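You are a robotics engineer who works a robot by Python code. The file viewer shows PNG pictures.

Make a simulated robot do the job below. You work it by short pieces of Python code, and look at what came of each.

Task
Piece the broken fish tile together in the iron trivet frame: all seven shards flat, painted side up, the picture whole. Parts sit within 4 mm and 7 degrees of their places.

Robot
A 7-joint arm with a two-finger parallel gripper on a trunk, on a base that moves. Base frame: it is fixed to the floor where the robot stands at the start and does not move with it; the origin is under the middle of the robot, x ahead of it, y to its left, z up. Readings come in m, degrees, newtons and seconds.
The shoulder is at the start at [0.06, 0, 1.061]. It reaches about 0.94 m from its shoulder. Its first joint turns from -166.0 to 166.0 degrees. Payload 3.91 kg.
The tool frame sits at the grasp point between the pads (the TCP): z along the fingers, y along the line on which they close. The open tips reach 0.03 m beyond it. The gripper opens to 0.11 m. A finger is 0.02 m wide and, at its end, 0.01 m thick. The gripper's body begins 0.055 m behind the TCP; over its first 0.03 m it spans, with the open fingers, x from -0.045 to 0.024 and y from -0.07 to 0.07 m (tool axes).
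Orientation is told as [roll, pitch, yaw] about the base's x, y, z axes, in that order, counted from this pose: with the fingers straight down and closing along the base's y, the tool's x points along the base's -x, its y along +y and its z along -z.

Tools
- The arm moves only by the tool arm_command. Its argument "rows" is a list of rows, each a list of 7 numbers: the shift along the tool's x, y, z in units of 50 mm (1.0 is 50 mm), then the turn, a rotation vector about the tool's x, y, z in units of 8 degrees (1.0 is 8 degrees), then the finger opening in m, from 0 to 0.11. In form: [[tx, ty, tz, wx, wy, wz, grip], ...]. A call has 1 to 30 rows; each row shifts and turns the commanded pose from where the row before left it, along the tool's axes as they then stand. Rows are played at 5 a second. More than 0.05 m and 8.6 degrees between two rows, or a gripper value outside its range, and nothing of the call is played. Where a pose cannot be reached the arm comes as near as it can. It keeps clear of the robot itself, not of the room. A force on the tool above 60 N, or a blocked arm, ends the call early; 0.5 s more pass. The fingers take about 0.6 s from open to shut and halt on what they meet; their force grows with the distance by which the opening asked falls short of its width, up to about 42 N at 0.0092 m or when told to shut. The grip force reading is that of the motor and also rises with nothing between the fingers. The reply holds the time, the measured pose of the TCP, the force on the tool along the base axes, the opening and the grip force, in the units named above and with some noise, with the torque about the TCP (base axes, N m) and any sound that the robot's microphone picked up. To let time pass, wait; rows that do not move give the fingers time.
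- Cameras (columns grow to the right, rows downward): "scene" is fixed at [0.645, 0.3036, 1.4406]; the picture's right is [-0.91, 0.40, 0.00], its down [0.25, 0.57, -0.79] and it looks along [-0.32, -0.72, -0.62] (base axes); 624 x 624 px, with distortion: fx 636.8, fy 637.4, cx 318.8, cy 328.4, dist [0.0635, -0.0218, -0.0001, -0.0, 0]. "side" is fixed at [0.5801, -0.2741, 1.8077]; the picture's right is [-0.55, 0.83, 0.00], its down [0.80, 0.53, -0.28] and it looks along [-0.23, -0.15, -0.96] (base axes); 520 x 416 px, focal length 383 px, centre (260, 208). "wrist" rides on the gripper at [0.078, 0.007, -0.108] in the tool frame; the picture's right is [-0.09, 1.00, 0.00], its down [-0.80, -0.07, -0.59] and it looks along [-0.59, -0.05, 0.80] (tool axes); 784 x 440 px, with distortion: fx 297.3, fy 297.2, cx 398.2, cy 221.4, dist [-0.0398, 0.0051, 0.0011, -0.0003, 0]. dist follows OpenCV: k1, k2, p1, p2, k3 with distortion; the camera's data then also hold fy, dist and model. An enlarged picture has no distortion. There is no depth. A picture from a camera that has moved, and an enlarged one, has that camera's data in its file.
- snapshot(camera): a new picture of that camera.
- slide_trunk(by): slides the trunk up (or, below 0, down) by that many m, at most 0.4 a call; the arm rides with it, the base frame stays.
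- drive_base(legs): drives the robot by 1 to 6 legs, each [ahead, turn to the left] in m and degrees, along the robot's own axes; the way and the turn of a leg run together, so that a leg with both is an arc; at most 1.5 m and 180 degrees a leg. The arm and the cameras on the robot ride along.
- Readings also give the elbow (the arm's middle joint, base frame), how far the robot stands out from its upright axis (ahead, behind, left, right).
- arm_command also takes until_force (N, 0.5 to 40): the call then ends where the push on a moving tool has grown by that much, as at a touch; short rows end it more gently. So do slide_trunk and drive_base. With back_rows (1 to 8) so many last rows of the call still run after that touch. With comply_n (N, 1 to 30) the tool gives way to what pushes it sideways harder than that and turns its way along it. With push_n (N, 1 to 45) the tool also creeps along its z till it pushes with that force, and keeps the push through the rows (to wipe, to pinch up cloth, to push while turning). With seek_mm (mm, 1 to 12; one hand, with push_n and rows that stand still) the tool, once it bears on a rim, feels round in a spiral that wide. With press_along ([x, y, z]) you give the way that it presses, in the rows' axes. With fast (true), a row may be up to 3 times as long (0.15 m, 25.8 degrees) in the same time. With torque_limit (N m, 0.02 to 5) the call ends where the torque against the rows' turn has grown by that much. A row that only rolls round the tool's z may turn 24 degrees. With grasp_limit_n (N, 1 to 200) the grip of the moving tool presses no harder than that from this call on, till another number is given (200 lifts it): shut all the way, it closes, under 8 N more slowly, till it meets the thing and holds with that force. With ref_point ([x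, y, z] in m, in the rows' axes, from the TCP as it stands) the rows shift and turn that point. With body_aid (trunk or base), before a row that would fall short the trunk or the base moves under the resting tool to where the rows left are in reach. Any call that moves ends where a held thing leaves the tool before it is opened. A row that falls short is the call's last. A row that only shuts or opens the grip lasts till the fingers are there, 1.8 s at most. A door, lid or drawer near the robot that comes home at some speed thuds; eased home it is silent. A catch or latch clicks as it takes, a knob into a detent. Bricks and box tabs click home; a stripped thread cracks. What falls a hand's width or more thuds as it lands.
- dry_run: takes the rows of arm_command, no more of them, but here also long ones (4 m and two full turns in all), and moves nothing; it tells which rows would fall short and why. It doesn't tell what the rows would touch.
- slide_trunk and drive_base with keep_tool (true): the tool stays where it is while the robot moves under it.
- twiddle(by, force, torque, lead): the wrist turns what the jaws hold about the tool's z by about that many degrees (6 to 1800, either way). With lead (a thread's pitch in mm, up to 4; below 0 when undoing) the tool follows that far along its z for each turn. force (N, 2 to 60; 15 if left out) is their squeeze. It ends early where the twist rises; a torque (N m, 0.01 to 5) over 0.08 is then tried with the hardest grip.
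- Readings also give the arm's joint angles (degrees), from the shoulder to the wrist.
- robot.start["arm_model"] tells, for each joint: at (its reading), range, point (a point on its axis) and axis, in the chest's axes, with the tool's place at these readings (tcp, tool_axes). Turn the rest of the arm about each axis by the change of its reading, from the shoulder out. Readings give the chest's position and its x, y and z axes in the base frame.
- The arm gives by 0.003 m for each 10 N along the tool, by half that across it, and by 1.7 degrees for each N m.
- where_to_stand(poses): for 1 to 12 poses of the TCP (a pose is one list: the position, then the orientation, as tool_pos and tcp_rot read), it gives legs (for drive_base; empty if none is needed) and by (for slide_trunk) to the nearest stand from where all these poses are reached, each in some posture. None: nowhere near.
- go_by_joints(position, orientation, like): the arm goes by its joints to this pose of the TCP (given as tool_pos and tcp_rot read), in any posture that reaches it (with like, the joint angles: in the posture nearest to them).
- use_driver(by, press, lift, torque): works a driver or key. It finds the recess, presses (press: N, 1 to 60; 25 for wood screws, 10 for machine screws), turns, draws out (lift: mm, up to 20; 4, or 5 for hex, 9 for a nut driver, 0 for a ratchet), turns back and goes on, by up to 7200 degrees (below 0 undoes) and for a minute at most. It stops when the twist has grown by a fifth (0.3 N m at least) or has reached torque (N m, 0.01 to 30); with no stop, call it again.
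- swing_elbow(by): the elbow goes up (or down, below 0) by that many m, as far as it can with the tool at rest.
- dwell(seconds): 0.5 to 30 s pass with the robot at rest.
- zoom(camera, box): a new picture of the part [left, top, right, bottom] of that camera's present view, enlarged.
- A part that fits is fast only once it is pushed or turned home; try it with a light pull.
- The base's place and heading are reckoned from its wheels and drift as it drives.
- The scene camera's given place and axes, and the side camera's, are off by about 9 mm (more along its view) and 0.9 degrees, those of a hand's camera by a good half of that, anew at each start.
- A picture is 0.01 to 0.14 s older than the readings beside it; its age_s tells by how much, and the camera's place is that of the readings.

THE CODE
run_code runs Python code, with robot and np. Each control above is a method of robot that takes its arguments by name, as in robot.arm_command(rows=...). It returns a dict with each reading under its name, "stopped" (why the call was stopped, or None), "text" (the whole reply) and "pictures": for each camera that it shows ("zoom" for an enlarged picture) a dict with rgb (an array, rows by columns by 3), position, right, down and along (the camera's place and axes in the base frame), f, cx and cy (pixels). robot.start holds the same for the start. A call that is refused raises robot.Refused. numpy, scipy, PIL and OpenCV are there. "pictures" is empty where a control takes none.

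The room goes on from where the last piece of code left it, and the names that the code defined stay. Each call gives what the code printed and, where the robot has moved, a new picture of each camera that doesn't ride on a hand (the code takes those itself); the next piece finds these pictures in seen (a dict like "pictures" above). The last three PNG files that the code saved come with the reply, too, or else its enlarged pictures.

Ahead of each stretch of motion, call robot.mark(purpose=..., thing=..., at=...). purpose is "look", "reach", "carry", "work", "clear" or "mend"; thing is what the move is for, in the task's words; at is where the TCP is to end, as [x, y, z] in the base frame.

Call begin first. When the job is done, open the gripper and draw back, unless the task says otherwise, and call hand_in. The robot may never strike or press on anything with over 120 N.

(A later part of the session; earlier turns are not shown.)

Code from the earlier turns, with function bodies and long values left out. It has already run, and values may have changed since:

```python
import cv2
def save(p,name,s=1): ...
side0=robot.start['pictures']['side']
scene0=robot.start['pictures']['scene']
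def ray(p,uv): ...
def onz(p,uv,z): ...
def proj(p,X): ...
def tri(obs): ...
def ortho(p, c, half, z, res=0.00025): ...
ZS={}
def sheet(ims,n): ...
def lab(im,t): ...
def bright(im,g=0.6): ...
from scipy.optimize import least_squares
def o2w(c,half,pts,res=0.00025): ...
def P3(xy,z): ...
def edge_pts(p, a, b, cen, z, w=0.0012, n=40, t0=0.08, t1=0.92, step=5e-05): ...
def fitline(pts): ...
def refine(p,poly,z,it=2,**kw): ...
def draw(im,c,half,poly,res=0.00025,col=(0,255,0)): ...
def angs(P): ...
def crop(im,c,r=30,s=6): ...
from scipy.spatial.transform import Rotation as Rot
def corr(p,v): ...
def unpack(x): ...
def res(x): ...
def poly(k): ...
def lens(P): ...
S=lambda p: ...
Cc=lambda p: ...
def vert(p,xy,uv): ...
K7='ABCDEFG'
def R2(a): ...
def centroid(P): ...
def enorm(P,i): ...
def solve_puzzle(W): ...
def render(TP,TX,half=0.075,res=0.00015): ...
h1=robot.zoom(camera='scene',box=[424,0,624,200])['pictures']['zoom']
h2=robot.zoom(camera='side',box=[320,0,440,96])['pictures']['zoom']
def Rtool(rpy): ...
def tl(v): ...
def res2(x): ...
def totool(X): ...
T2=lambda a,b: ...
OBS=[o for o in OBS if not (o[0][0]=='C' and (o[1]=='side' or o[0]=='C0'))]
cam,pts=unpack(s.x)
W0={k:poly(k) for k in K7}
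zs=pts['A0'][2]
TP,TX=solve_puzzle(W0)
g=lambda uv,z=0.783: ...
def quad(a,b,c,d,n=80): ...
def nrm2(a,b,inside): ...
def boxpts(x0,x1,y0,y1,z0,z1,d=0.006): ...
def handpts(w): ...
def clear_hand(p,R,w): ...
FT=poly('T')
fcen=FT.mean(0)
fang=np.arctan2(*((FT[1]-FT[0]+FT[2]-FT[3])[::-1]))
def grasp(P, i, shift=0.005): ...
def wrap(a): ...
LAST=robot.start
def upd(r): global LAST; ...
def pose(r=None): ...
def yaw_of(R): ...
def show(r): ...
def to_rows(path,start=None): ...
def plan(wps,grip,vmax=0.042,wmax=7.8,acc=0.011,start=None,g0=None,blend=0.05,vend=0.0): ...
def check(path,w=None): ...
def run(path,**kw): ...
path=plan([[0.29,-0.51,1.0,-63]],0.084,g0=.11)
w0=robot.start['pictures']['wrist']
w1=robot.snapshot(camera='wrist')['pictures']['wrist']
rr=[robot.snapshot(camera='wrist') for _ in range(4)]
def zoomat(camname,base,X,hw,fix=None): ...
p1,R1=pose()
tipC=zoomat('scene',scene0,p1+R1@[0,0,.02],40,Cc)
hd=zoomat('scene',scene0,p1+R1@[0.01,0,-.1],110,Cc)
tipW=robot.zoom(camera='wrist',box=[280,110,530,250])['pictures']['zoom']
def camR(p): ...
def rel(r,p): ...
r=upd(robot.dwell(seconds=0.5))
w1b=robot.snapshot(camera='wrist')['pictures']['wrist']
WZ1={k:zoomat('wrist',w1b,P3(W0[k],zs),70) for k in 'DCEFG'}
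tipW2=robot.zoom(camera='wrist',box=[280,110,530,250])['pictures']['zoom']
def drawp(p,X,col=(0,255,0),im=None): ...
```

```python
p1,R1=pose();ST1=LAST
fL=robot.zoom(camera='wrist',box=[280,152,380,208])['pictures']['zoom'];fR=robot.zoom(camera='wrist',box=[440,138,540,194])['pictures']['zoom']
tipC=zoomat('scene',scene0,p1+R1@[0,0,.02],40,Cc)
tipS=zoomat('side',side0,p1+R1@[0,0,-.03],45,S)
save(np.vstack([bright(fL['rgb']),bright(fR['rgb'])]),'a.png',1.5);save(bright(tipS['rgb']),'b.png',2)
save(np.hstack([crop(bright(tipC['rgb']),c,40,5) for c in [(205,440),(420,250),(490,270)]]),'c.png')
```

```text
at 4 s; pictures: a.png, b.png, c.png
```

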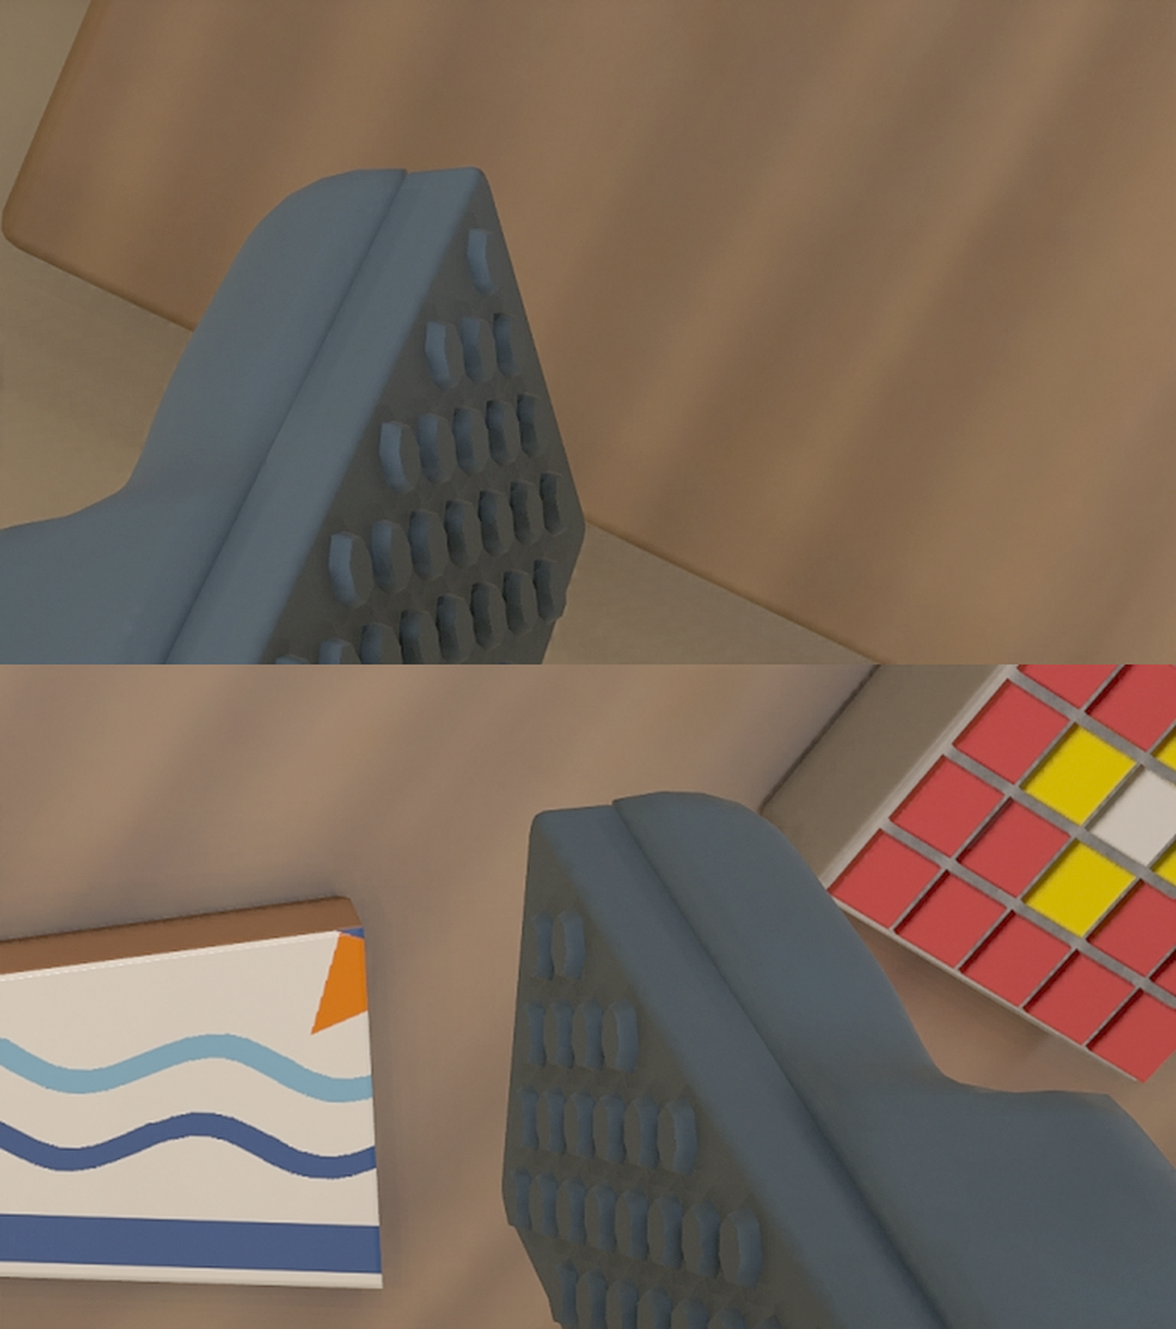

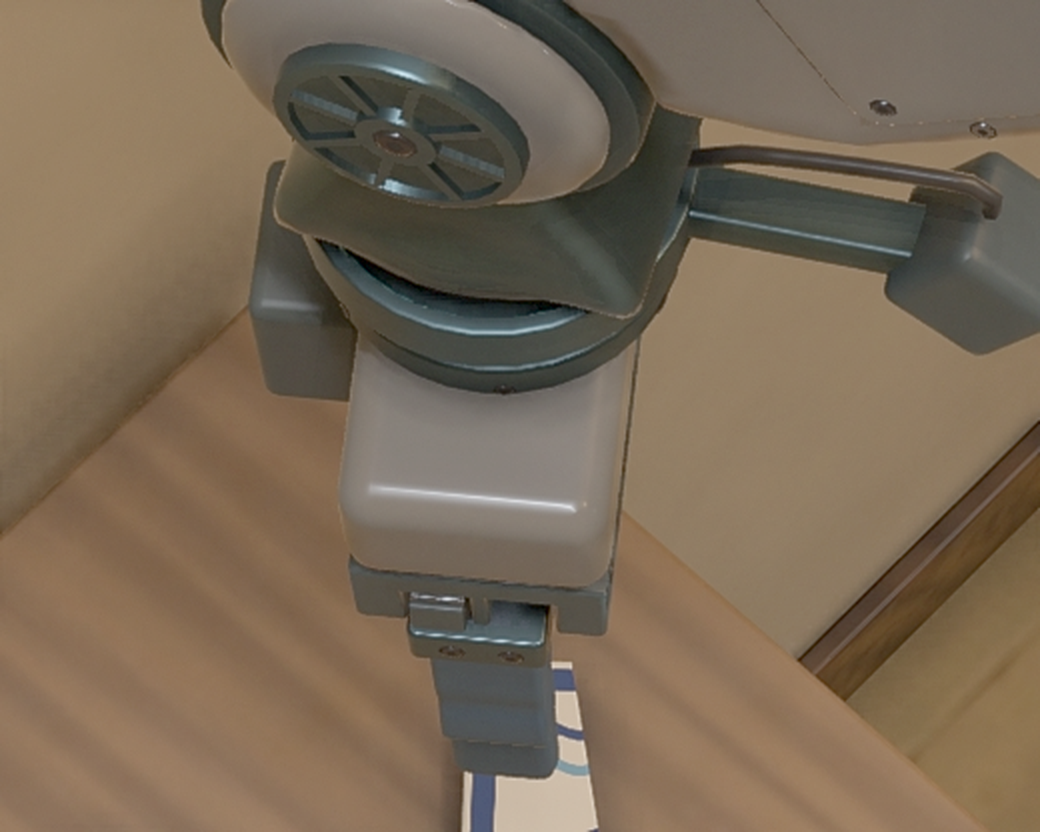

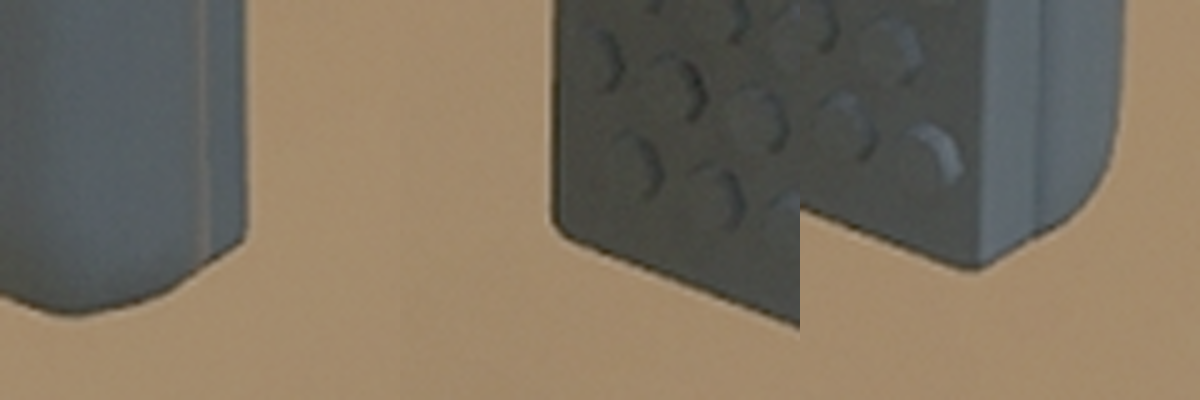

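```python
# nominal hand camera in the tool frame
MP=np.array([0.078,0.007,-0.108]);_M=np.array([[-0.0870,0.9962,0.0],[-0.8012,-0.0700,-0.5943],[-0.5920,-0.0518,0.8043]]).T
_U,_,_V=np.linalg.svd(_M);MR=_U@_V
def tool_from_cam(p):
    R=camR(p)@MR.T;return p['position']-R@MP,R
def wcam(p,tp,tR,m):
    q=dict(p);q['position']=tp+tR@(MP+m[:3]);q['right'],q['down'],q['along']=(tR@MR@Rot.from_rotvec(m[3:6]).as_matrix()).T;return q
# textures of the shards, in each shard's own axes (origin at its centroid, as it lay at the start)
LP={k:W0[k]-centroid(W0[k]) for k in K7}
TEXR=0.00025
TEX={k:ortho(S(ZS[k]),centroid(W0[k]),.05,zs,TEXR) for k in K7}
def inpoly(P,T,m=0): return np.all([(T-P[i])@enorm(P,i)<-m for i in range(len(P))],0)
def local_view(p,c,a,z,half,res):
    n=int(round(2*half/res));r,cc=np.mgrid[0:n,0:n];T=np.c_[half-(r.ravel()+.5)*res,half-(cc.ravel()+.5)*res]
    uv=proj(p,P3(T@R2(a).T+c,z)).astype(np.float32)
    return cv2.remap(p['rgb'],uv[:,0].reshape(n,n),uv[:,1].reshape(n,n),cv2.INTER_LINEAR),T
def coarse(p,k,c,a,z,rng=0.014,das=(0,)):
    res=.0005;tex=cv2.resize(TEX[k],(200,200),interpolation=cv2.INTER_AREA).astype(np.float32)
    r,cc=np.mgrid[0:200,0:200];T=np.c_[.05-(r.ravel()+.5)*res,.05-(cc.ravel()+.5)*res];m=inpoly(LP[k],T,-.0008).reshape(200,200).astype(np.float32)
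    best=None;nr=int(rng/res)
    for da in das:
        im,_=local_view(p,c,a+np.radians(da),z,.05+nr*res,res)
        sc=np.nan_to_num(cv2.matchTemplate(im.astype(np.float32),tex,cv2.TM_CCOEFF_NORMED,mask=m),nan=-1,posinf=-1)
        i,j=np.unravel_index(sc.argmax(),sc.shape)
        if best is None or sc[i,j]>best[0]: best=(sc[i,j],c+R2(a+np.radians(da))@np.array([(nr-i)*res,(nr-j)*res]),a+np.radians(da))
    return best
def edge_obs(p,P,z,wins=(0.001,0.0006),edges=None,ok=None,minspan=0.008):
    """two pixels on each edge that is seen well enough"""
    out=[];cen=P.mean(0)
    for i in (edges if edges is not None else range(len(P))):
        a,b=P[i],P[(i+1)%len(P)];good=False
        for wv in wins:
            q,nr=edge_pts(p,a,b,cen,z,w=wv,n=60,t0=.04,t1=.96)
            if len(q) and ok is not None: q=q[ok(proj(p,P3(q,z)))]
            if len(q)<10: good=False;break
            d=(b-a)/np.linalg.norm(b-a);bestn=None
            for u in range(0,len(q),2):
                for v in range(u+5,len(q),3):
                    e=q[v]-q[u];e/=np.linalg.norm(e)
                    if abs(e@d)<np.cos(np.radians(2.5)): continue
                    inl=abs((q-q[u])@np.array([e[1],-e[0]]))<.00012
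                    if bestn is None or inl.sum()>bestn.sum(): bestn=inl
            if bestn is None or bestn.sum()<10: good=False;break
            q=q[bestn];n,o,e=fitline(q);a,b=a-n*(a@n-o),b-n*(b@n-o);good=True
        if not good: continue
        t=(q-a)@d;ends=q[[t.argmin(),t.argmax()]];ends=ends-np.outer(ends@n-o,n)
        if np.ptp(t)<minspan: continue
        out.append((i,proj(p,P3(ends,z)),len(q)))
    return out
def draw_obs(p,ob,im=None):
    im=(p['rgb'] if im is None else im).copy()
    for i,uv,n in ob: cv2.line(im,tuple(np.round(uv[0]*16).astype(int)),tuple(np.round(uv[1]*16).astype(int)),(0,255,0),1,cv2.LINE_AA,4)
    return im
STOPS={0:(robot.start,w0),1:(ST1,w1b)}
LOBS=[]  # (object, camera, stop, picture, edge, two pixels)
ims=[]
for k in 'DCEFG':
    p=WZ1[k];sc,c,a=coarse(p,k,centroid(W0[k]),0,zs,das=(-2,-1,0,1,2));ob=edge_obs(p,LP[k]@R2(a).T+c,zs,wins=(.0012,.0006))
    print(k,sc,(c-centroid(W0[k]))*1000,np.degrees(a),[(o[0],o[2]) for o in ob]);ims.append(draw_obs(p,ob))
    LOBS+=[(k,'wrist',1,p,i,uv) for i,uv,n in ob]
save(sheet(ims,2),'a.png')
```

```text
D 0.9334201 [0.92131187 4.51676703] 1.0 [(0, 59), (1, 60), (2, 60), (3, 60)]
C 0.9082084 [-0.11344064  6.49901002] 1.0 [(0, 58), (1, 60), (2, 60), (3, 55)]
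E 0.8246267 [-2.   3.5] 0.0 [(0, 56), (1, 55), (3, 49)]
F 0.7913452 [-5.08650051  4.91197644] 1.0 [(0, 58), (1, 60), (2, 57), (3, 50)]
G 0.9080547 [-7.  8.] 0.0 [(0, 51), (1, 60), (2, 58), (3, 60)]
at 4 s; pictures: a.png
```

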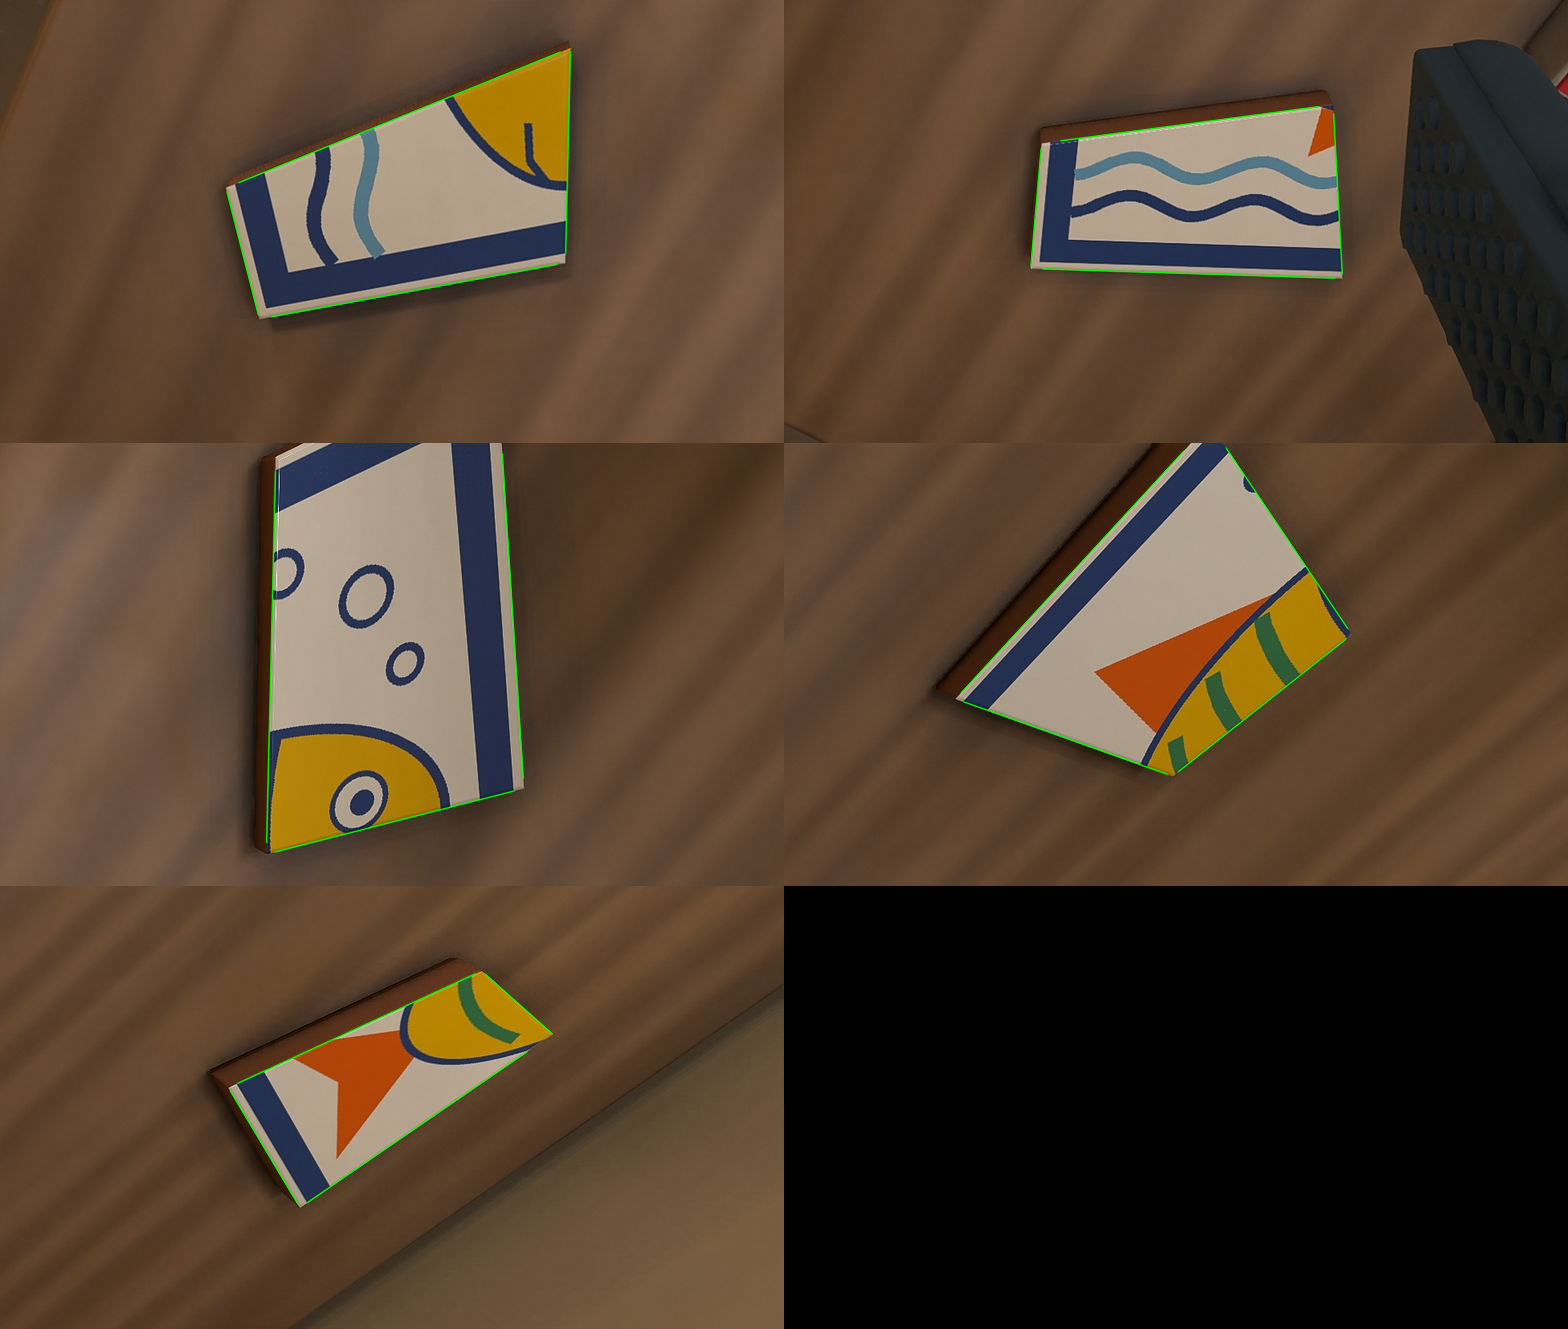

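```python
HOBS=[] # (feature, camera, stop, picture, pixel, sigma m)
def addh(f,c,st_,p,uv,sc,sg): HOBS.append((f,c,st_,p,(np.array(uv,float)+.5)/sc-.5,sg))
for f,uv in [(('pad',-1,-1),(716,1014)),(('pad',1,-1),(776,1002)),(('pad',-1,1),(1029,1193)),(('rs',-1,-2),(782,662)),(('rs',-1,1),(994,762)),(('rs',-1,2),(1060,792)),(('cs',-1,1),(1186,889)),(('cs',1,1),(1224,882))]: addh(f,'scene',0,h1,uv,2,.0004)
for f,uv in [(('pad',-1,-1),(229,381)),(('pad',-1,1),(586,570)),(('rs',-1,-2),(317,178)),(('rs',-1,-1),(390,215)),(('rs',-1,1),(570,306)),(('rs',-1,2),(644,345))]: addh(f,'side',0,h2,uv,2,.0004)
for f,uv in [(('pad',1,1),(214.2,447.6)),(('pad',-1,-1),(409.8,256)),(('pad',1,-1),(485.2,284.4))]: addh(f,'scene',1,tipC,uv,1,.0002)
for f,uv in [(('rs',1,2),(549,825)),(('rs',1,1),(603,798)),(('rs',1,-1),(726,732)),(('rs',1,-2),(774,707)),(('cs',-1,1),(430,868)),(('cs',1,1),(463,882))]: addh(f,'scene',1,hd,uv,2,.0004)
for f,uv in [(('cs',-1,1),(452,652)),(('cs',1,1),(511,657))]: addh(f,'side',1,tipS,uv,2,.0003)
for f,uv in [(('rs',1,-2),(324,433)),(('rs',1,-1),(446,426)),(('rs',1,1),(766,402)),(('rs',1,2),(902,391))]: addh(f,'wrist',1,w1,uv,1.5,.0003)
for f,p,uv in [(('pad',1,-1),fL,(482,166)),(('pad',-1,-1),fL,(586,527)),(('pad',1,1),fR,(533,147.5)),(('pad',-1,1),fR,(501,540.5))]: addh(f,'wrist',1,p,uv,1.5,.00012)
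POBS=[(n,c,None,p,uv) for n,c,p,uv in OBS]+[('T0','wrist',1,WZ1['T'],np.array([1182-784,1027-886.]))]
PAR={'side':cam['side'].copy(),'scene':cam['scene'].copy(),'mount':np.zeros(6),'z':np.array([zs,pts['T0'][2]]),'hand':np.array([.01,.0003,.022,.025,.044,-.064,.005,.015,-.05]),'odo':np.zeros(3)}
for k in K7+'T': PAR[k]=poly(k).ravel()
def feat(f,w,h):
    if f[0]=='pad': return np.array([f[1]*h[0],f[2]*(w/2+h[1]),.03])
    if f[0]=='rs': return np.array([f[1]*h[2],np.sign(f[2])*h[2+abs(f[2])],h[5]])
    return np.array([f[1]*h[6],f[2]*(w/2+h[7]),h[8]])
DRIVEN=set()
def stop_pose(P,j):
    tp,tR=tool_from_cam(STOPS[j][1]);v=P['s%d'%j]
    if j in DRIVEN:
        Rz=Rot.from_rotvec([0,0,P['odo'][2]]).as_matrix();c=np.array([.45,-.45,0]);tp=Rz@(tp-c)+c+np.r_[P['odo'][:2],0];tR=Rz@tR
    return tp+v[:3],Rot.from_rotvec(v[3:]).as_matrix()@tR
def getcam(P,c,j,p):
    return wcam(p,*stop_pose(P,j),P['mount']) if c=='wrist' else corr(p,P[c])
def ndc(p,uv):
    q=dict(p);q['right'],q['down'],q['along']=np.eye(3);d=ray(q,uv);return d/d[:,2:]
def bundle(sp=.002,sr=.2,verbose=True):
    global PAR,COV
    for j in STOPS: PAR.setdefault('s%d'%j,np.zeros(6))
    keys=list(PAR);sz=np.cumsum([0]+[len(PAR[k]) for k in keys])
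    un=lambda x:{k:x[sz[i]:sz[i+1]] for i,k in enumerate(keys)}
    nP=[ndc(o[3],o[4])[0] for o in POBS];nH=[ndc(o[3],o[4])[0] for o in HOBS];nL=[ndc(o[3],o[5]) for o in LOBS]
    def f(x,split=False):
        P=un(x);cams={}
        SPs={j:stop_pose(P,j) for j in STOPS}
        for c,p in (('side',side0),('scene',scene0)):
            q=corr(p,P[c]);cams[c]=(q['position'],np.c_[q['right'],q['down'],q['along']])
        Mm=MR@Rot.from_rotvec(P['mount'][3:]).as_matrix()
        for j,(tp,tR) in SPs.items(): cams[j]=(tp+tR@(MP+P['mount'][:3]),tR@Mm)
        def pe(c,j,X,n):
            o,R=cams[j if c=='wrist' else c];v=R.T@(X-o);return (v-n*v[2])[:2]
        a=[pe(c,j,np.r_[P[nm[0]].reshape(4,2)[int(nm[1])],P['z'][int(nm[0]=='T')]],n)/.00015 for (nm,c,j,p,uv),n in zip(POBS,nP)]
        b=[pe(c,j,SPs[j][0]+SPs[j][1]@feat(ft,STOPS[j][0]['gripper_width'],P['hand']),n)/sg for (ft,c,j,p,uv,sg),n in zip(HOBS,nH)]
        d=[]
        for (k,c,j,p,i,uv),n in zip(LOBS,nL):
            o,R=cams[j if c=='wrist' else c];Q=P[k].reshape(4,2);z=P['z'][int(k=='T')]
            A=np.r_[Q[i],z]-o;B=np.r_[Q[(i+1)%4],z]-o;N=R.T@np.array([A[1]*B[2]-A[2]*B[1],A[2]*B[0]-A[0]*B[2],A[0]*B[1]-A[1]*B[0]]);N/=np.linalg.norm(N)
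            d.append(n@N/np.linalg.norm(n,axis=1)*np.linalg.norm(A+B)/2/.0001)
        pr=[P[c]/np.r_[.007,.007,.01,np.radians([.6]*3)] for c in('side','scene')]+[P['mount']/np.r_[[.004]*3,np.radians([.4]*3)],(P['hand'][:2]-[.01,.0003])/.0004,P['odo']/[.02,.02,.03]]
        pr+=[P['s%d'%j]/np.r_[[sp]*3,np.radians([sr]*3)] for j in STOPS]
        if split: return a,b,d
        rob=lambda v:np.sign(v)*np.sqrt(2*(np.sqrt(1+v*v)-1))
        return np.r_[rob(np.concatenate(a+b+d)),np.concatenate(pr)]
    so=least_squares(f,np.concatenate([PAR[k] for k in keys]),x_scale=.001,method='lm',max_nfev=4000)
    PAR={k:v.copy() for k,v in un(so.x).items()};SD=un(np.sqrt(np.diag(np.linalg.inv(so.jac.T@so.jac))))
    a,b,d=f(so.x,True)
    if verbose:
        print('rms',[np.sqrt(np.mean(np.concatenate(v)**2)).round(2) for v in (a,b,d)],'cost',so.cost.round(1))
        print('big hand',[(o[0],o[1],o[2],e.round(1)) for o,e in zip(HOBS,b) if abs(e).max()>2.5])
        fm=lambda v:np.r_[v[:3]*1000,np.degrees(v[3:])].round(2)
        for k in ('side','scene','mount'): print(k,fm(PAR[k]),'sd',fm(SD[k]))
        print('z',PAR['z'],SD['z'],'hand',(PAR['hand']*1000).round(2),'odo',PAR['odo'],'frame',lens(PAR['T'].reshape(4,2)))
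        for j in STOPS:
            tp,tR=stop_pose(PAR,j);rp,rR=pose(STOPS[j][0]);cp,cR=tool_from_cam(STOPS[j][1])
            print(j,'fit',tp.round(4),'-camreading',fm(np.r_[tp-cp,Rot.from_matrix(tR@cR.T).as_rotvec()]),'-reading',fm(np.r_[tp-rp,Rot.from_matrix(tR@rR.T).as_rotvec()]))
bundle()
```

```text
rms [np.float64(0.43), np.float64(0.59), np.float64(0.28)] cost 27.6
big hand []
side [-2.32 -0.12  3.84  0.44  0.2   0.23] sd [2.08 2.01 3.98 0.06 0.08 0.13]
scene [ -1.83 -13.92   8.85   0.64   0.47  -0.31] sd [2.59 1.7  4.24 0.03 0.11 0.09]
mount [-3.   -2.84 -3.38 -0.52 -0.28  0.64] sd [0.47 0.25 0.66 0.14 0.09 0.08]
z [0.7896315  0.80153249] [0.00174249 0.00171822] hand [  9.7    0.63  23.1   25.17  45.89 -63.64   5.46  16.05 -48.13] odo [0. 0. 0.] frame [147.1 147.1 147.  147.2]
0 fit [-0.0831 -0.3973  1.0641] -camreading [-0.22 -0.34 -0.67  0.15  0.17  0.05] -reading [ 0.79 -0.9  -0.87  0.05  0.11  0.09]
1 fit [ 0.2904 -0.5083  1.0011] -camreading [ 0.42  1.47  0.14  0.11 -0.02  0.  ] -reading [ 1.36 -1.65  0.55  0.1  -0.01 -0.02]
at 4 s; pictures: none, as the robot has not moved
```

```python
robot.mark(purpose='reach',thing='shard with the fish mouth',at=[0.29,-0.51,1.0])
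r=upd(robot.slide_trunk(by=0.09,keep_tool=True));show(r)
if r['stopped'] is None:
    r=upd(robot.drive_base(legs=[[0.05,-74],[0.185,0]],keep_tool=True));show(r);print(r['text'])
w2=robot.snapshot(camera='wrist')['pictures']['wrist'];save(w2,'a.png',1.5);print(tool_from_cam(w2)[0])
```

```text
t 5.8 pos [0.2901, -0.5087, 0.9996] rot [-0.1, 0.1, -62.6] F [-0.4, -0.5, 0.9] w 0.084 ff 0.2 stop None
  q [56.8, 41.3, -12.7, 92.4, 11.3, 47.7, -11.4] elbow [0.2067, -0.2365, 1.4115] trunk [-0.596, 0.014]
t 20.4 pos [0.2896, -0.5054, 1.0007] rot [-0.3, 0.1, -62.6] F [0.1, -0.4, 0.0] w 0.084 ff 0.1 stop None
  q [-13.9, 14.4, 7.1, 142.0, -5.0, 23.9, 14.5] elbow [0.1766, -0.3716, 1.5094] trunk [-0.597, 0.013]
time_s: 20.4
tool_pos: [0.2896, -0.5054, 1.0007]
tcp_rot: [-0.3, 0.1, -62.6]
wrist_force: [0.1, -0.4, 0.0]
torque: [-0.01, -0.02, 0.03]
gripper_width: 0.084
finger_force: 0.1
joint angles: [-13.9, 14.4, 7.1, 142.0, -5.0, 23.9, 14.5]
elbow: [0.1766, -0.3716, 1.5094]
trunk travel left (down, up): [-0.597, 0.013]
robot x, y, heading: [0.0891, -0.2039, -73.4]
stands out: [0.404, 0.257, 0.258, 0.258]
chest position: [0.0896, -0.2048, 1.1522]
chest axes: [[0.285, -0.9585, -0.0003], [0.9585, 0.285, -0.0002], [0.0002, -0.0002, 1.0]]
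[ 0.29016042 -0.50621003  1.00105161]
at 20 s; pictures: scene, side, a.png
```

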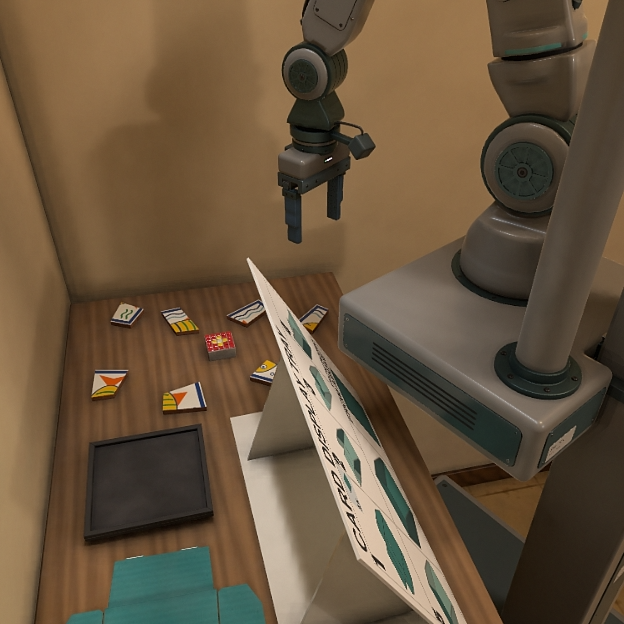

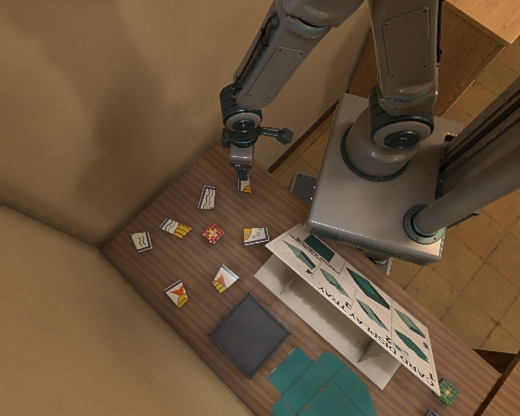

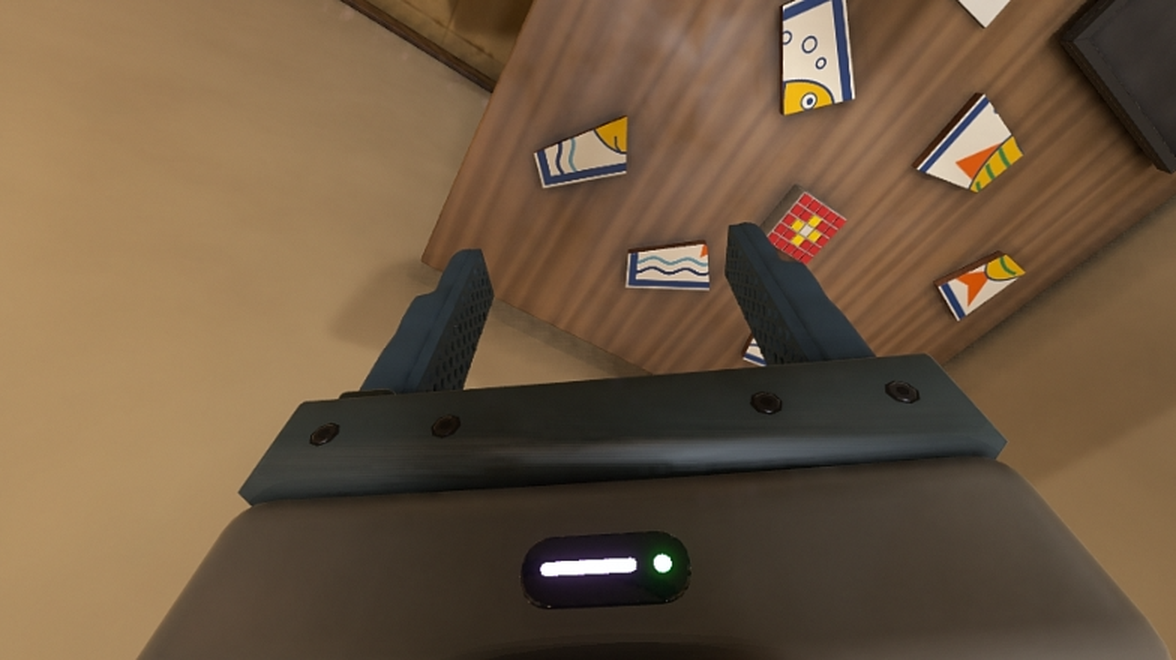

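```python
ONTABLE=set(K7)
def cur_cam(p,j=None):
    return getcam(PAR,'wrist',j,p)
def wrist_ok(base,p,w):
    """mask of pixels of picture p that the hand itself doesn't hide"""
    q=wcam(p,np.zeros(3),np.eye(3),PAR['mount']);H,Wd=p['rgb'].shape[:2];m=np.ones((H,Wd),np.uint8)
    for bx in [(-.0105,.0105,w/2,w/2+.0105,0,.0305),(-.0105,.0105,-w/2-.0105,-w/2,0,.0305),(-.012,.012,w/2,w/2+.016,-.055,0.004),(-.012,.012,-w/2-.016,-w/2,-.055,0.004),(-.024,.024,-.058,.058,-.1,-.054)]:
        X=np.array([[x,y,z] for x in bx[:2] for y in bx[2:4] for z in bx[4:]]);q2={a:b for a,b in q.items() if a!='dist'}
        cv2.fillConvexPoly(m,cv2.convexHull(np.clip(proj(q2,X),-2e4,2e4).astype(np.int32)),0)
    m=cv2.erode(m,np.ones((13,13),np.uint8))
    return lambda uv:m[np.clip(uv[:,1].astype(int),0,H-1),np.clip(uv[:,0].astype(int),0,Wd-1)]>0
def wzoom(base,fix,X,pad=14,minhw=65):
    u=proj(fix(base),X);u=np.clip(u,[0,0],[783,285]);lo,hi=u.min(0)-pad,u.max(0)+pad;c=(lo+hi)/2
    hw=min(390,max(minhw,(hi-lo)[0]/2,(hi-lo)[1]/2*784/440));hh=hw*440/784
    x0=min(max(c[0]-hw,0),784-2*hw);y0=min(max(c[1]-hh,0),440-2*hh)
    return robot.zoom(camera='wrist',box=[float(x0),float(y0),float(x0+2*hw),float(y0+2*hh)])['pictures']['zoom']
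def in_view(q,X):
    d=(X-q['position'])@q['along'];u=proj(q,X)
    return (d>0.03)&(u[:,0]>10)&(u[:,0]<774)&(u[:,1]>3)&(u[:,1]<268-(u[:,0]-200)*.075)&(np.linalg.norm(X-q['position'],axis=1)<d*1.8)
def add_stop(which=None):
    j=max(STOPS)+1;base=robot.snapshot(camera='wrist')['pictures']['wrist'];STOPS[j]=(LAST,base);PAR['s%d'%j]=np.zeros(6);DRIVEN.add(j)
    fix=lambda p:getcam(PAR,'wrist',j,p);ims=[];z=PAR['z'][0]
    for k in sorted(which or ONTABLE):
        Q=PAR[k].reshape(4,2)
        if in_view(fix(base),P3(Q,z)).sum()<3: continue
        p=wzoom(base,fix,P3(Q,z));q=fix(p)
        sc,c,a=coarse(q,k,centroid(Q),0,z,rng=.008,das=(-1,0,1))
        if sc<.55: print(k,'weak',sc);continue
        ob=edge_obs(q,(Q-centroid(Q))@R2(a).T+c,z,wins=(.0012,.0006),ok=wrist_ok(base,p,LAST['gripper_width']))
        print(k,round(float(sc),2),((c-centroid(Q))*1000).round(1),[(o[0],o[2]) for o in ob]);ims.append(cv2.resize(draw_obs(p,ob),(784,440)))
        LOBS.extend([(k,'wrist',j,p,i,uv) for i,uv,n in ob])
    if ims: save(sheet(ims,2),'a.png')
    return j
j=add_stop();bundle()
```

```text
B weak 0.1742971
C 0.96 [ 1.  -1.5] [(0, 58), (1, 60), (2, 60), (3, 58)]
D 0.96 [ 0.5 -1.5] [(0, 59), (1, 60), (2, 60), (3, 60)]
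F 0.82 [ 0.5 -0.5] [(0, 59), (1, 60), (2, 60), (3, 54)]
G 0.97 [ 1.  -0.5] [(0, 53), (1, 60), (2, 58), (3, 60)]
rms [np.float64(0.45), np.float64(0.59), np.float64(0.22)] cost 28.6
big hand []
side [-2.05 -0.29  3.7   0.44  0.18  0.23] sd [2.05 1.98 3.95 0.06 0.08 0.13]
scene [ -1.73 -14.11   8.82   0.64   0.46  -0.31] sd [2.58 1.55 4.24 0.03 0.11 0.09]
mount [-3.08 -2.84 -3.4  -0.49 -0.28  0.64] sd [0.43 0.24 0.65 0.12 0.08 0.07]
z [0.78989289 0.80178253] [0.00150043 0.00147617] hand [  9.7    0.63  23.07  25.17  45.87 -63.64   5.46  16.03 -48.14] odo [-9.47054571e-05  5.41857983e-04 -2.76333656e-03] frame [147.1 147.1 147.  147.2]
0 fit [-0.0831 -0.3973  1.0644] -camreading [-0.16 -0.34 -0.44  0.14  0.18  0.06] -reading [ 0.84 -0.9  -0.65  0.05  0.12  0.09]
1 fit [ 0.2903 -0.5083  1.0013] -camreading [ 0.4   1.46  0.41  0.07 -0.03 -0.  ] -reading [ 1.34 -1.67  0.82  0.07 -0.02 -0.02]
2 fit [ 0.2899 -0.5052  1.0005] -camreading [-0.25  0.99 -0.51  0.06 -0.   -0.16] -reading [ 0.31  0.18 -0.16  0.03 -0.03 -0.15]
at 20 s; pictures: a.png
```

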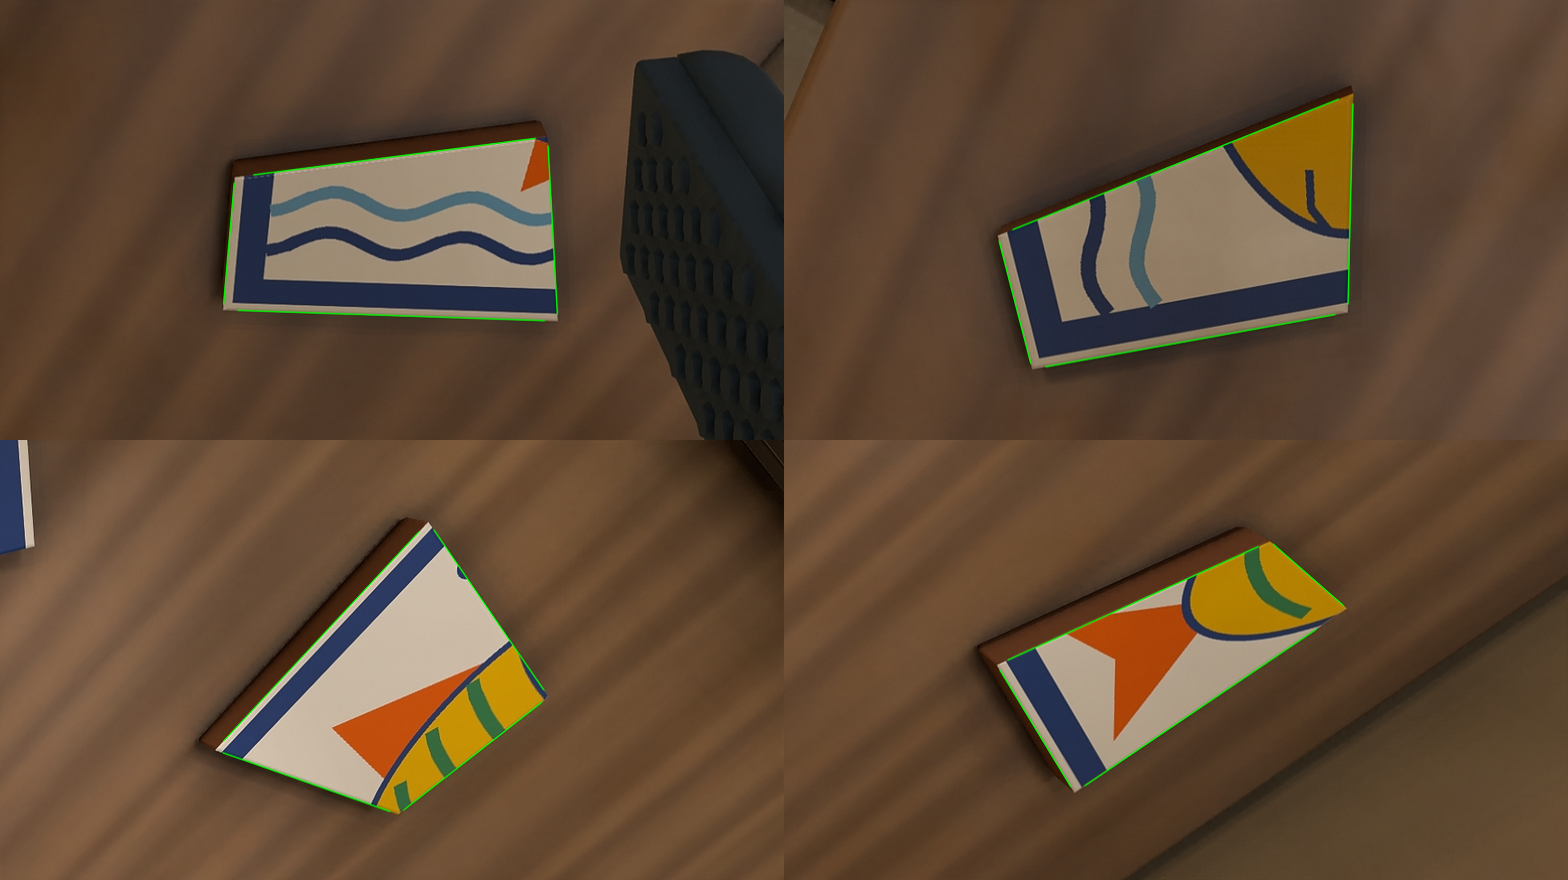

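```python
def refresh():
    global W0,TP,TX,LP,fcen,fang,FT
    W0={k:PAR[k].reshape(4,2).copy() for k in K7};TP,TX=solve_puzzle(W0);LP={k:W0[k]-centroid(W0[k]) for k in K7}
    FT=PAR['T'].reshape(4,2);fcen=FT.mean(0);fang=np.arctan2(*((FT[1]-FT[0]+FT[2]-FT[3])[::-1]))
refresh()
GR={'D':(0,-63),'C':(0,-64),'G':(1,-17),'A':(0,-124),'E':(1,130),'B':(1,-7),'F':(0,80)}
SH=0.008
def goal_poly(k): return TP[k]@R2(fang+np.pi/2).T+fcen
def grip_pose(P,k,ref):
    c,y,w_,wd=grasp(P,GR[k][0],SH);yaw=np.degrees(np.arctan2(y[1],y[0]))-90;yaw+=180*np.round((ref-yaw)/180);return c,yaw,w_
def rect(c,yaw,x0,x1,y0,y1):
    R=Rtool([0,0,yaw])[:2,:2];return c+np.array([[x0,y0],[x1,y0],[x1,y1],[x0,y1]])@R.T
ims=[];done=[]
for k in 'DCGAEBF':
    im=np.zeros((400,400,3),np.uint8)
    for m in done: im=draw(im,fcen,.1,goal_poly(m),.0005,(200,200,200))
    im=draw(im,fcen,.1,FT,.0005,(90,90,255));im=draw(im,fcen,.1,goal_poly(k),.0005)
    c0,y0,_=grip_pose(W0[k],k,GR[k][1]);c,yaw,w_=grip_pose(goal_poly(k),k,y0+wrap(np.degrees(TX[k][2]+fang)+90))
    for sg in(-1,1): im=draw(im,fcen,.1,rect(c,yaw,-.01,.01,sg*w_/2,sg*(w_/2+.013)),.0005,(255,80,80))
    ims.append(lab(im,k));done.append(k);print(k,c0.round(4),round(y0,1),'->',c.round(4),round(yaw,1),round(w_*1000,1))
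save(sheet(ims,4),'b.png')
c,yaw,w_=grip_pose(W0['D'],'D',-63)
path=plan([[*c,0.842,yaw]],0.084);check(path)
robot.mark(purpose='reach',thing='shard with the fish mouth',at=[*map(float,c),0.816])
r=run(path)
j=add_stop();bundle()
```

```text
half 0.06562066636262667 gap 0.0013614846514551898 rms 0.009874094574652327 0.021186353870439323
D [ 0.2848 -0.5306] -62.9 -> [ 0.6669 -0.3264] -14.9 63.8
C [ 0.3742 -0.5738] -63.9 -> [ 0.5764 -0.3154] -93.5 66.7
G [ 0.6275 -0.4904] -17.1 -> [ 0.5789 -0.2752] -93.5 57.3
A [ 0.5797 -0.6499] -123.8 -> [ 0.5801 -0.2278] -95.0 42.1
E [ 0.3906 -0.403 ] 129.7 -> [ 0.6687 -0.2514] 74.7 41.5
B [ 0.5057 -0.6068] -7.4 -> [ 0.6335 -0.3175] -14.9 69.5
F [ 0.5381 -0.4217] 79.8 -> [ 0.6164 -0.2441] -14.9 58.2
8 rows; least clearance stand/wall/block mm [136.  81.  92.] at rows [7 7 7]
t 22.5 pos [0.286, -0.5291, 0.8417] rot [0.0, -0.1, -62.7] F [-0.4, -0.2, -0.7] w 0.084 ff 0.2 stop None
  q [-17.4, 44.2, -0.3, 137.0, -9.8, -1.3, 16.2] elbow [0.2737, -0.5052, 1.3978] trunk [-0.597, 0.013]
D 0.94 [0.5 0. ] [(0, 54), (1, 60), (2, 60), (3, 60)]
rms [np.float64(0.45), np.float64(0.59), np.float64(0.21)] cost 28.7
big hand []
side [-2.05 -0.23  3.59  0.44  0.18  0.23] sd [2.05 1.92 3.88 0.06 0.08 0.13]
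scene [ -1.75 -14.02   8.66   0.64   0.46  -0.31] sd [2.56 1.4  4.11 0.03 0.11 0.09]
mount [-3.08 -2.84 -3.44 -0.49 -0.28  0.64] sd [0.42 0.24 0.61 0.12 0.08 0.07]
z [0.78976903 0.80166156] [0.00123661 0.00121919] hand [  9.7    0.64  23.07  25.17  45.88 -63.66   5.46  16.05 -48.16] odo [-0.00039905  0.00049668 -0.00281532] frame [147.1 147.2 147.1 147.2]
0 fit [-0.0831 -0.3973  1.0643] -camreading [-0.2  -0.33 -0.51  0.14  0.18  0.06] -reading [ 0.81 -0.89 -0.72  0.05  0.12  0.09]
1 fit [ 0.2904 -0.5083  1.0012] -camreading [ 0.43  1.44  0.32  0.07 -0.03 -0.  ] -reading [ 1.37 -1.69  0.74  0.06 -0.02 -0.02]
2 fit [ 0.2899 -0.5052  1.0005] -camreading [-0.22  0.97 -0.6   0.06 -0.01 -0.16] -reading [ 0.34  0.16 -0.25  0.03 -0.03 -0.15]
3 fit [ 0.2858 -0.5287  0.8432] -camreading [-0.96  0.94  0.24  0.01  0.02 -0.16] -reading [-0.21  0.4   1.47  0.02  0.01 -0.09]
at 22 s; pictures: scene, side, b.png, a.png
```

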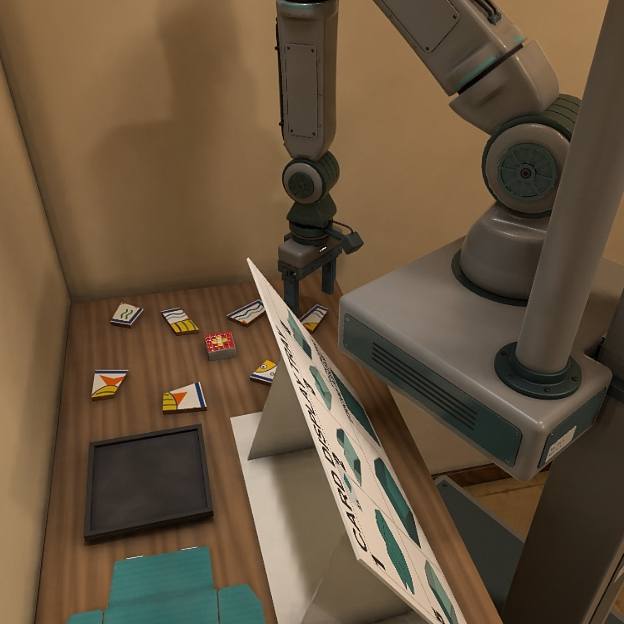

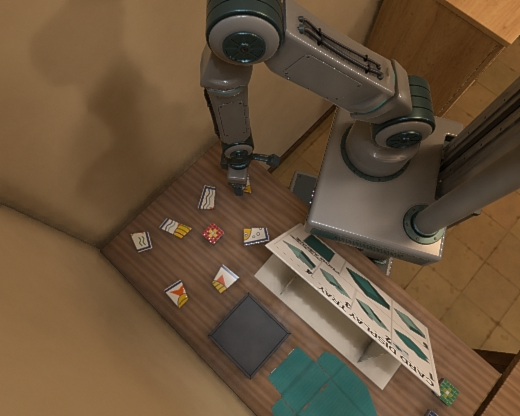

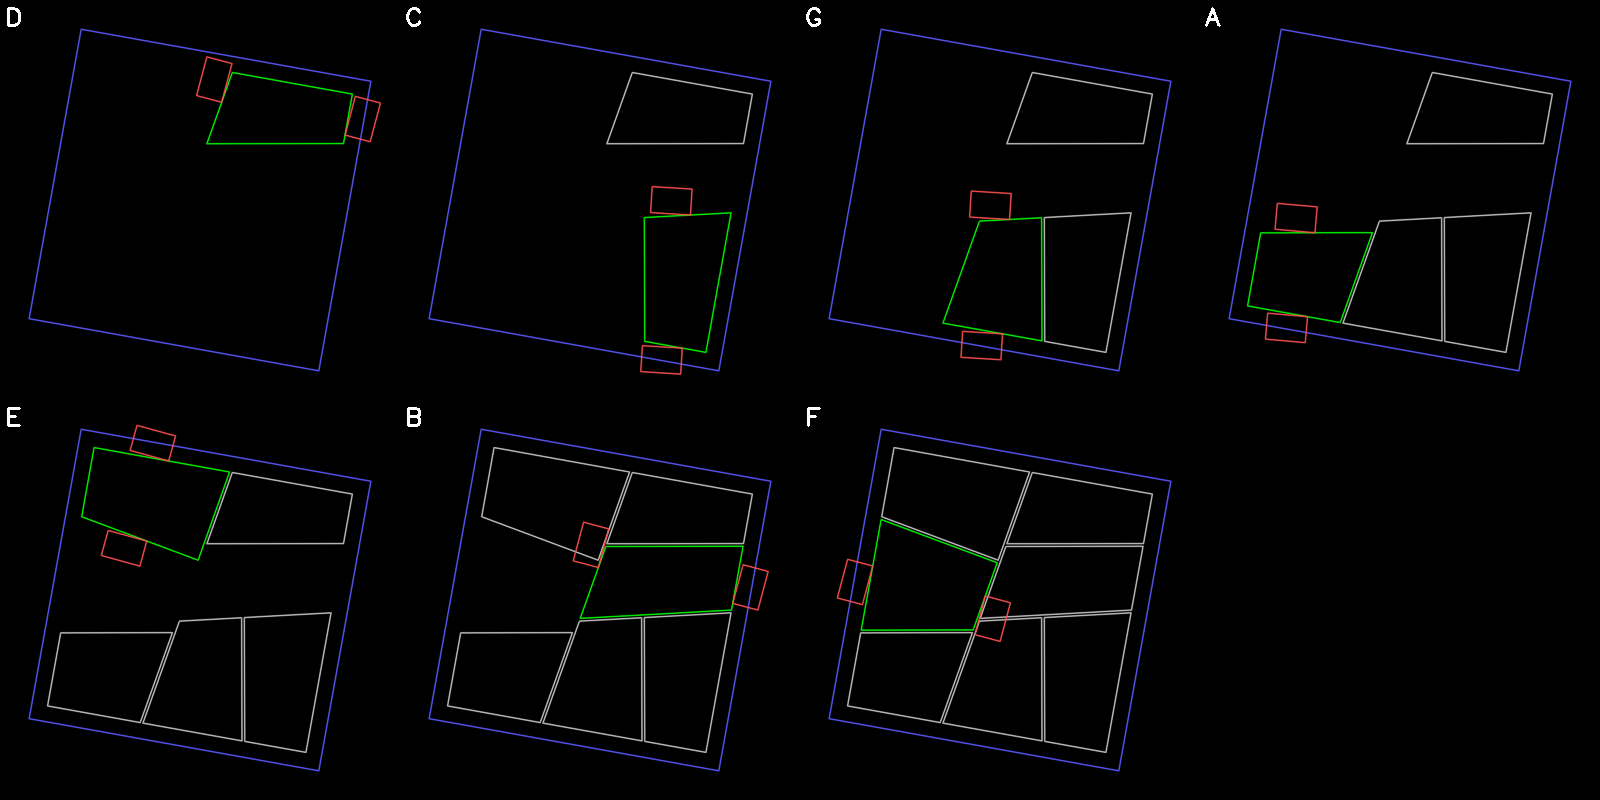

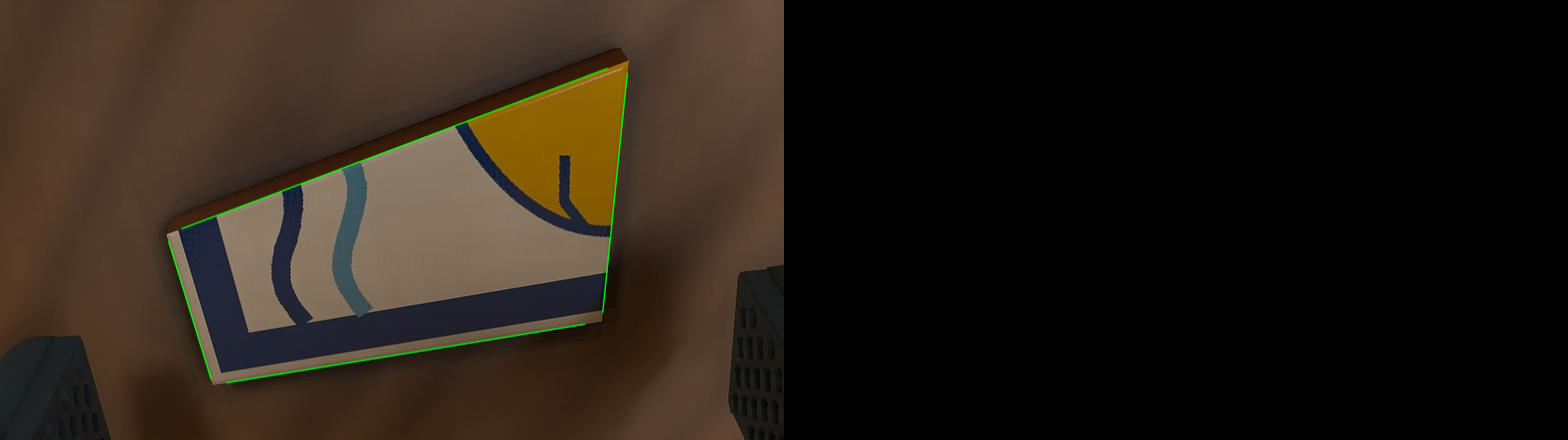

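```python
Sx=lambda p:corr(p,PAR['side']);Cx=lambda p:corr(p,PAR['scene'])
tp,tR=stop_pose(PAR,3);wd=LAST['gripper_width']
a3=zoomat('scene',scene0,tp+tR@[0,-.01,.0],45,Cx);b3=zoomat('side',side0,tp+tR@[0,.04,-.02],25,Sx)
def marks(p,fix,feats,tp,tR,wd,sc=2):
    im=cv2.resize(bright(p['rgb']),None,fx=sc,fy=sc,interpolation=cv2.INTER_CUBIC)
    for f in feats:
        u=(proj(fix(p),tp+tR@feat(f,wd,PAR['hand']))[0]+.5)*sc-.5;cv2.circle(im,tuple(np.round(u).astype(int)),2,(0,255,0),-1);print(f,u.round(1))
    return im
save(marks(a3,Cx,[('pad',1,-1),('pad',-1,-1),('cs',1,1),('cs',-1,1),('rs',1,2),('rs',1,1)],tp,tR,wd),'a.png')
save(marks(b3,Sx,[('cs',1,1),('cs',-1,1)],tp,tR,wd),'b.png')
```

```text
('pad', 1, -1) [846.5 737.8]
('pad', -1, -1) [726.3 682.4]
('cs', 1, 1) [287.7 546.5]
('cs', -1, 1) [215.5 512.9]
('rs', 1, 2) [474.3 440.6]
('rs', 1, 1) [590.7 364.8]
('cs', 1, 1) [535.8 480.7]
('cs', -1, 1) [446.6 471.9]
at 22 s; pictures: a.png, b.png
```

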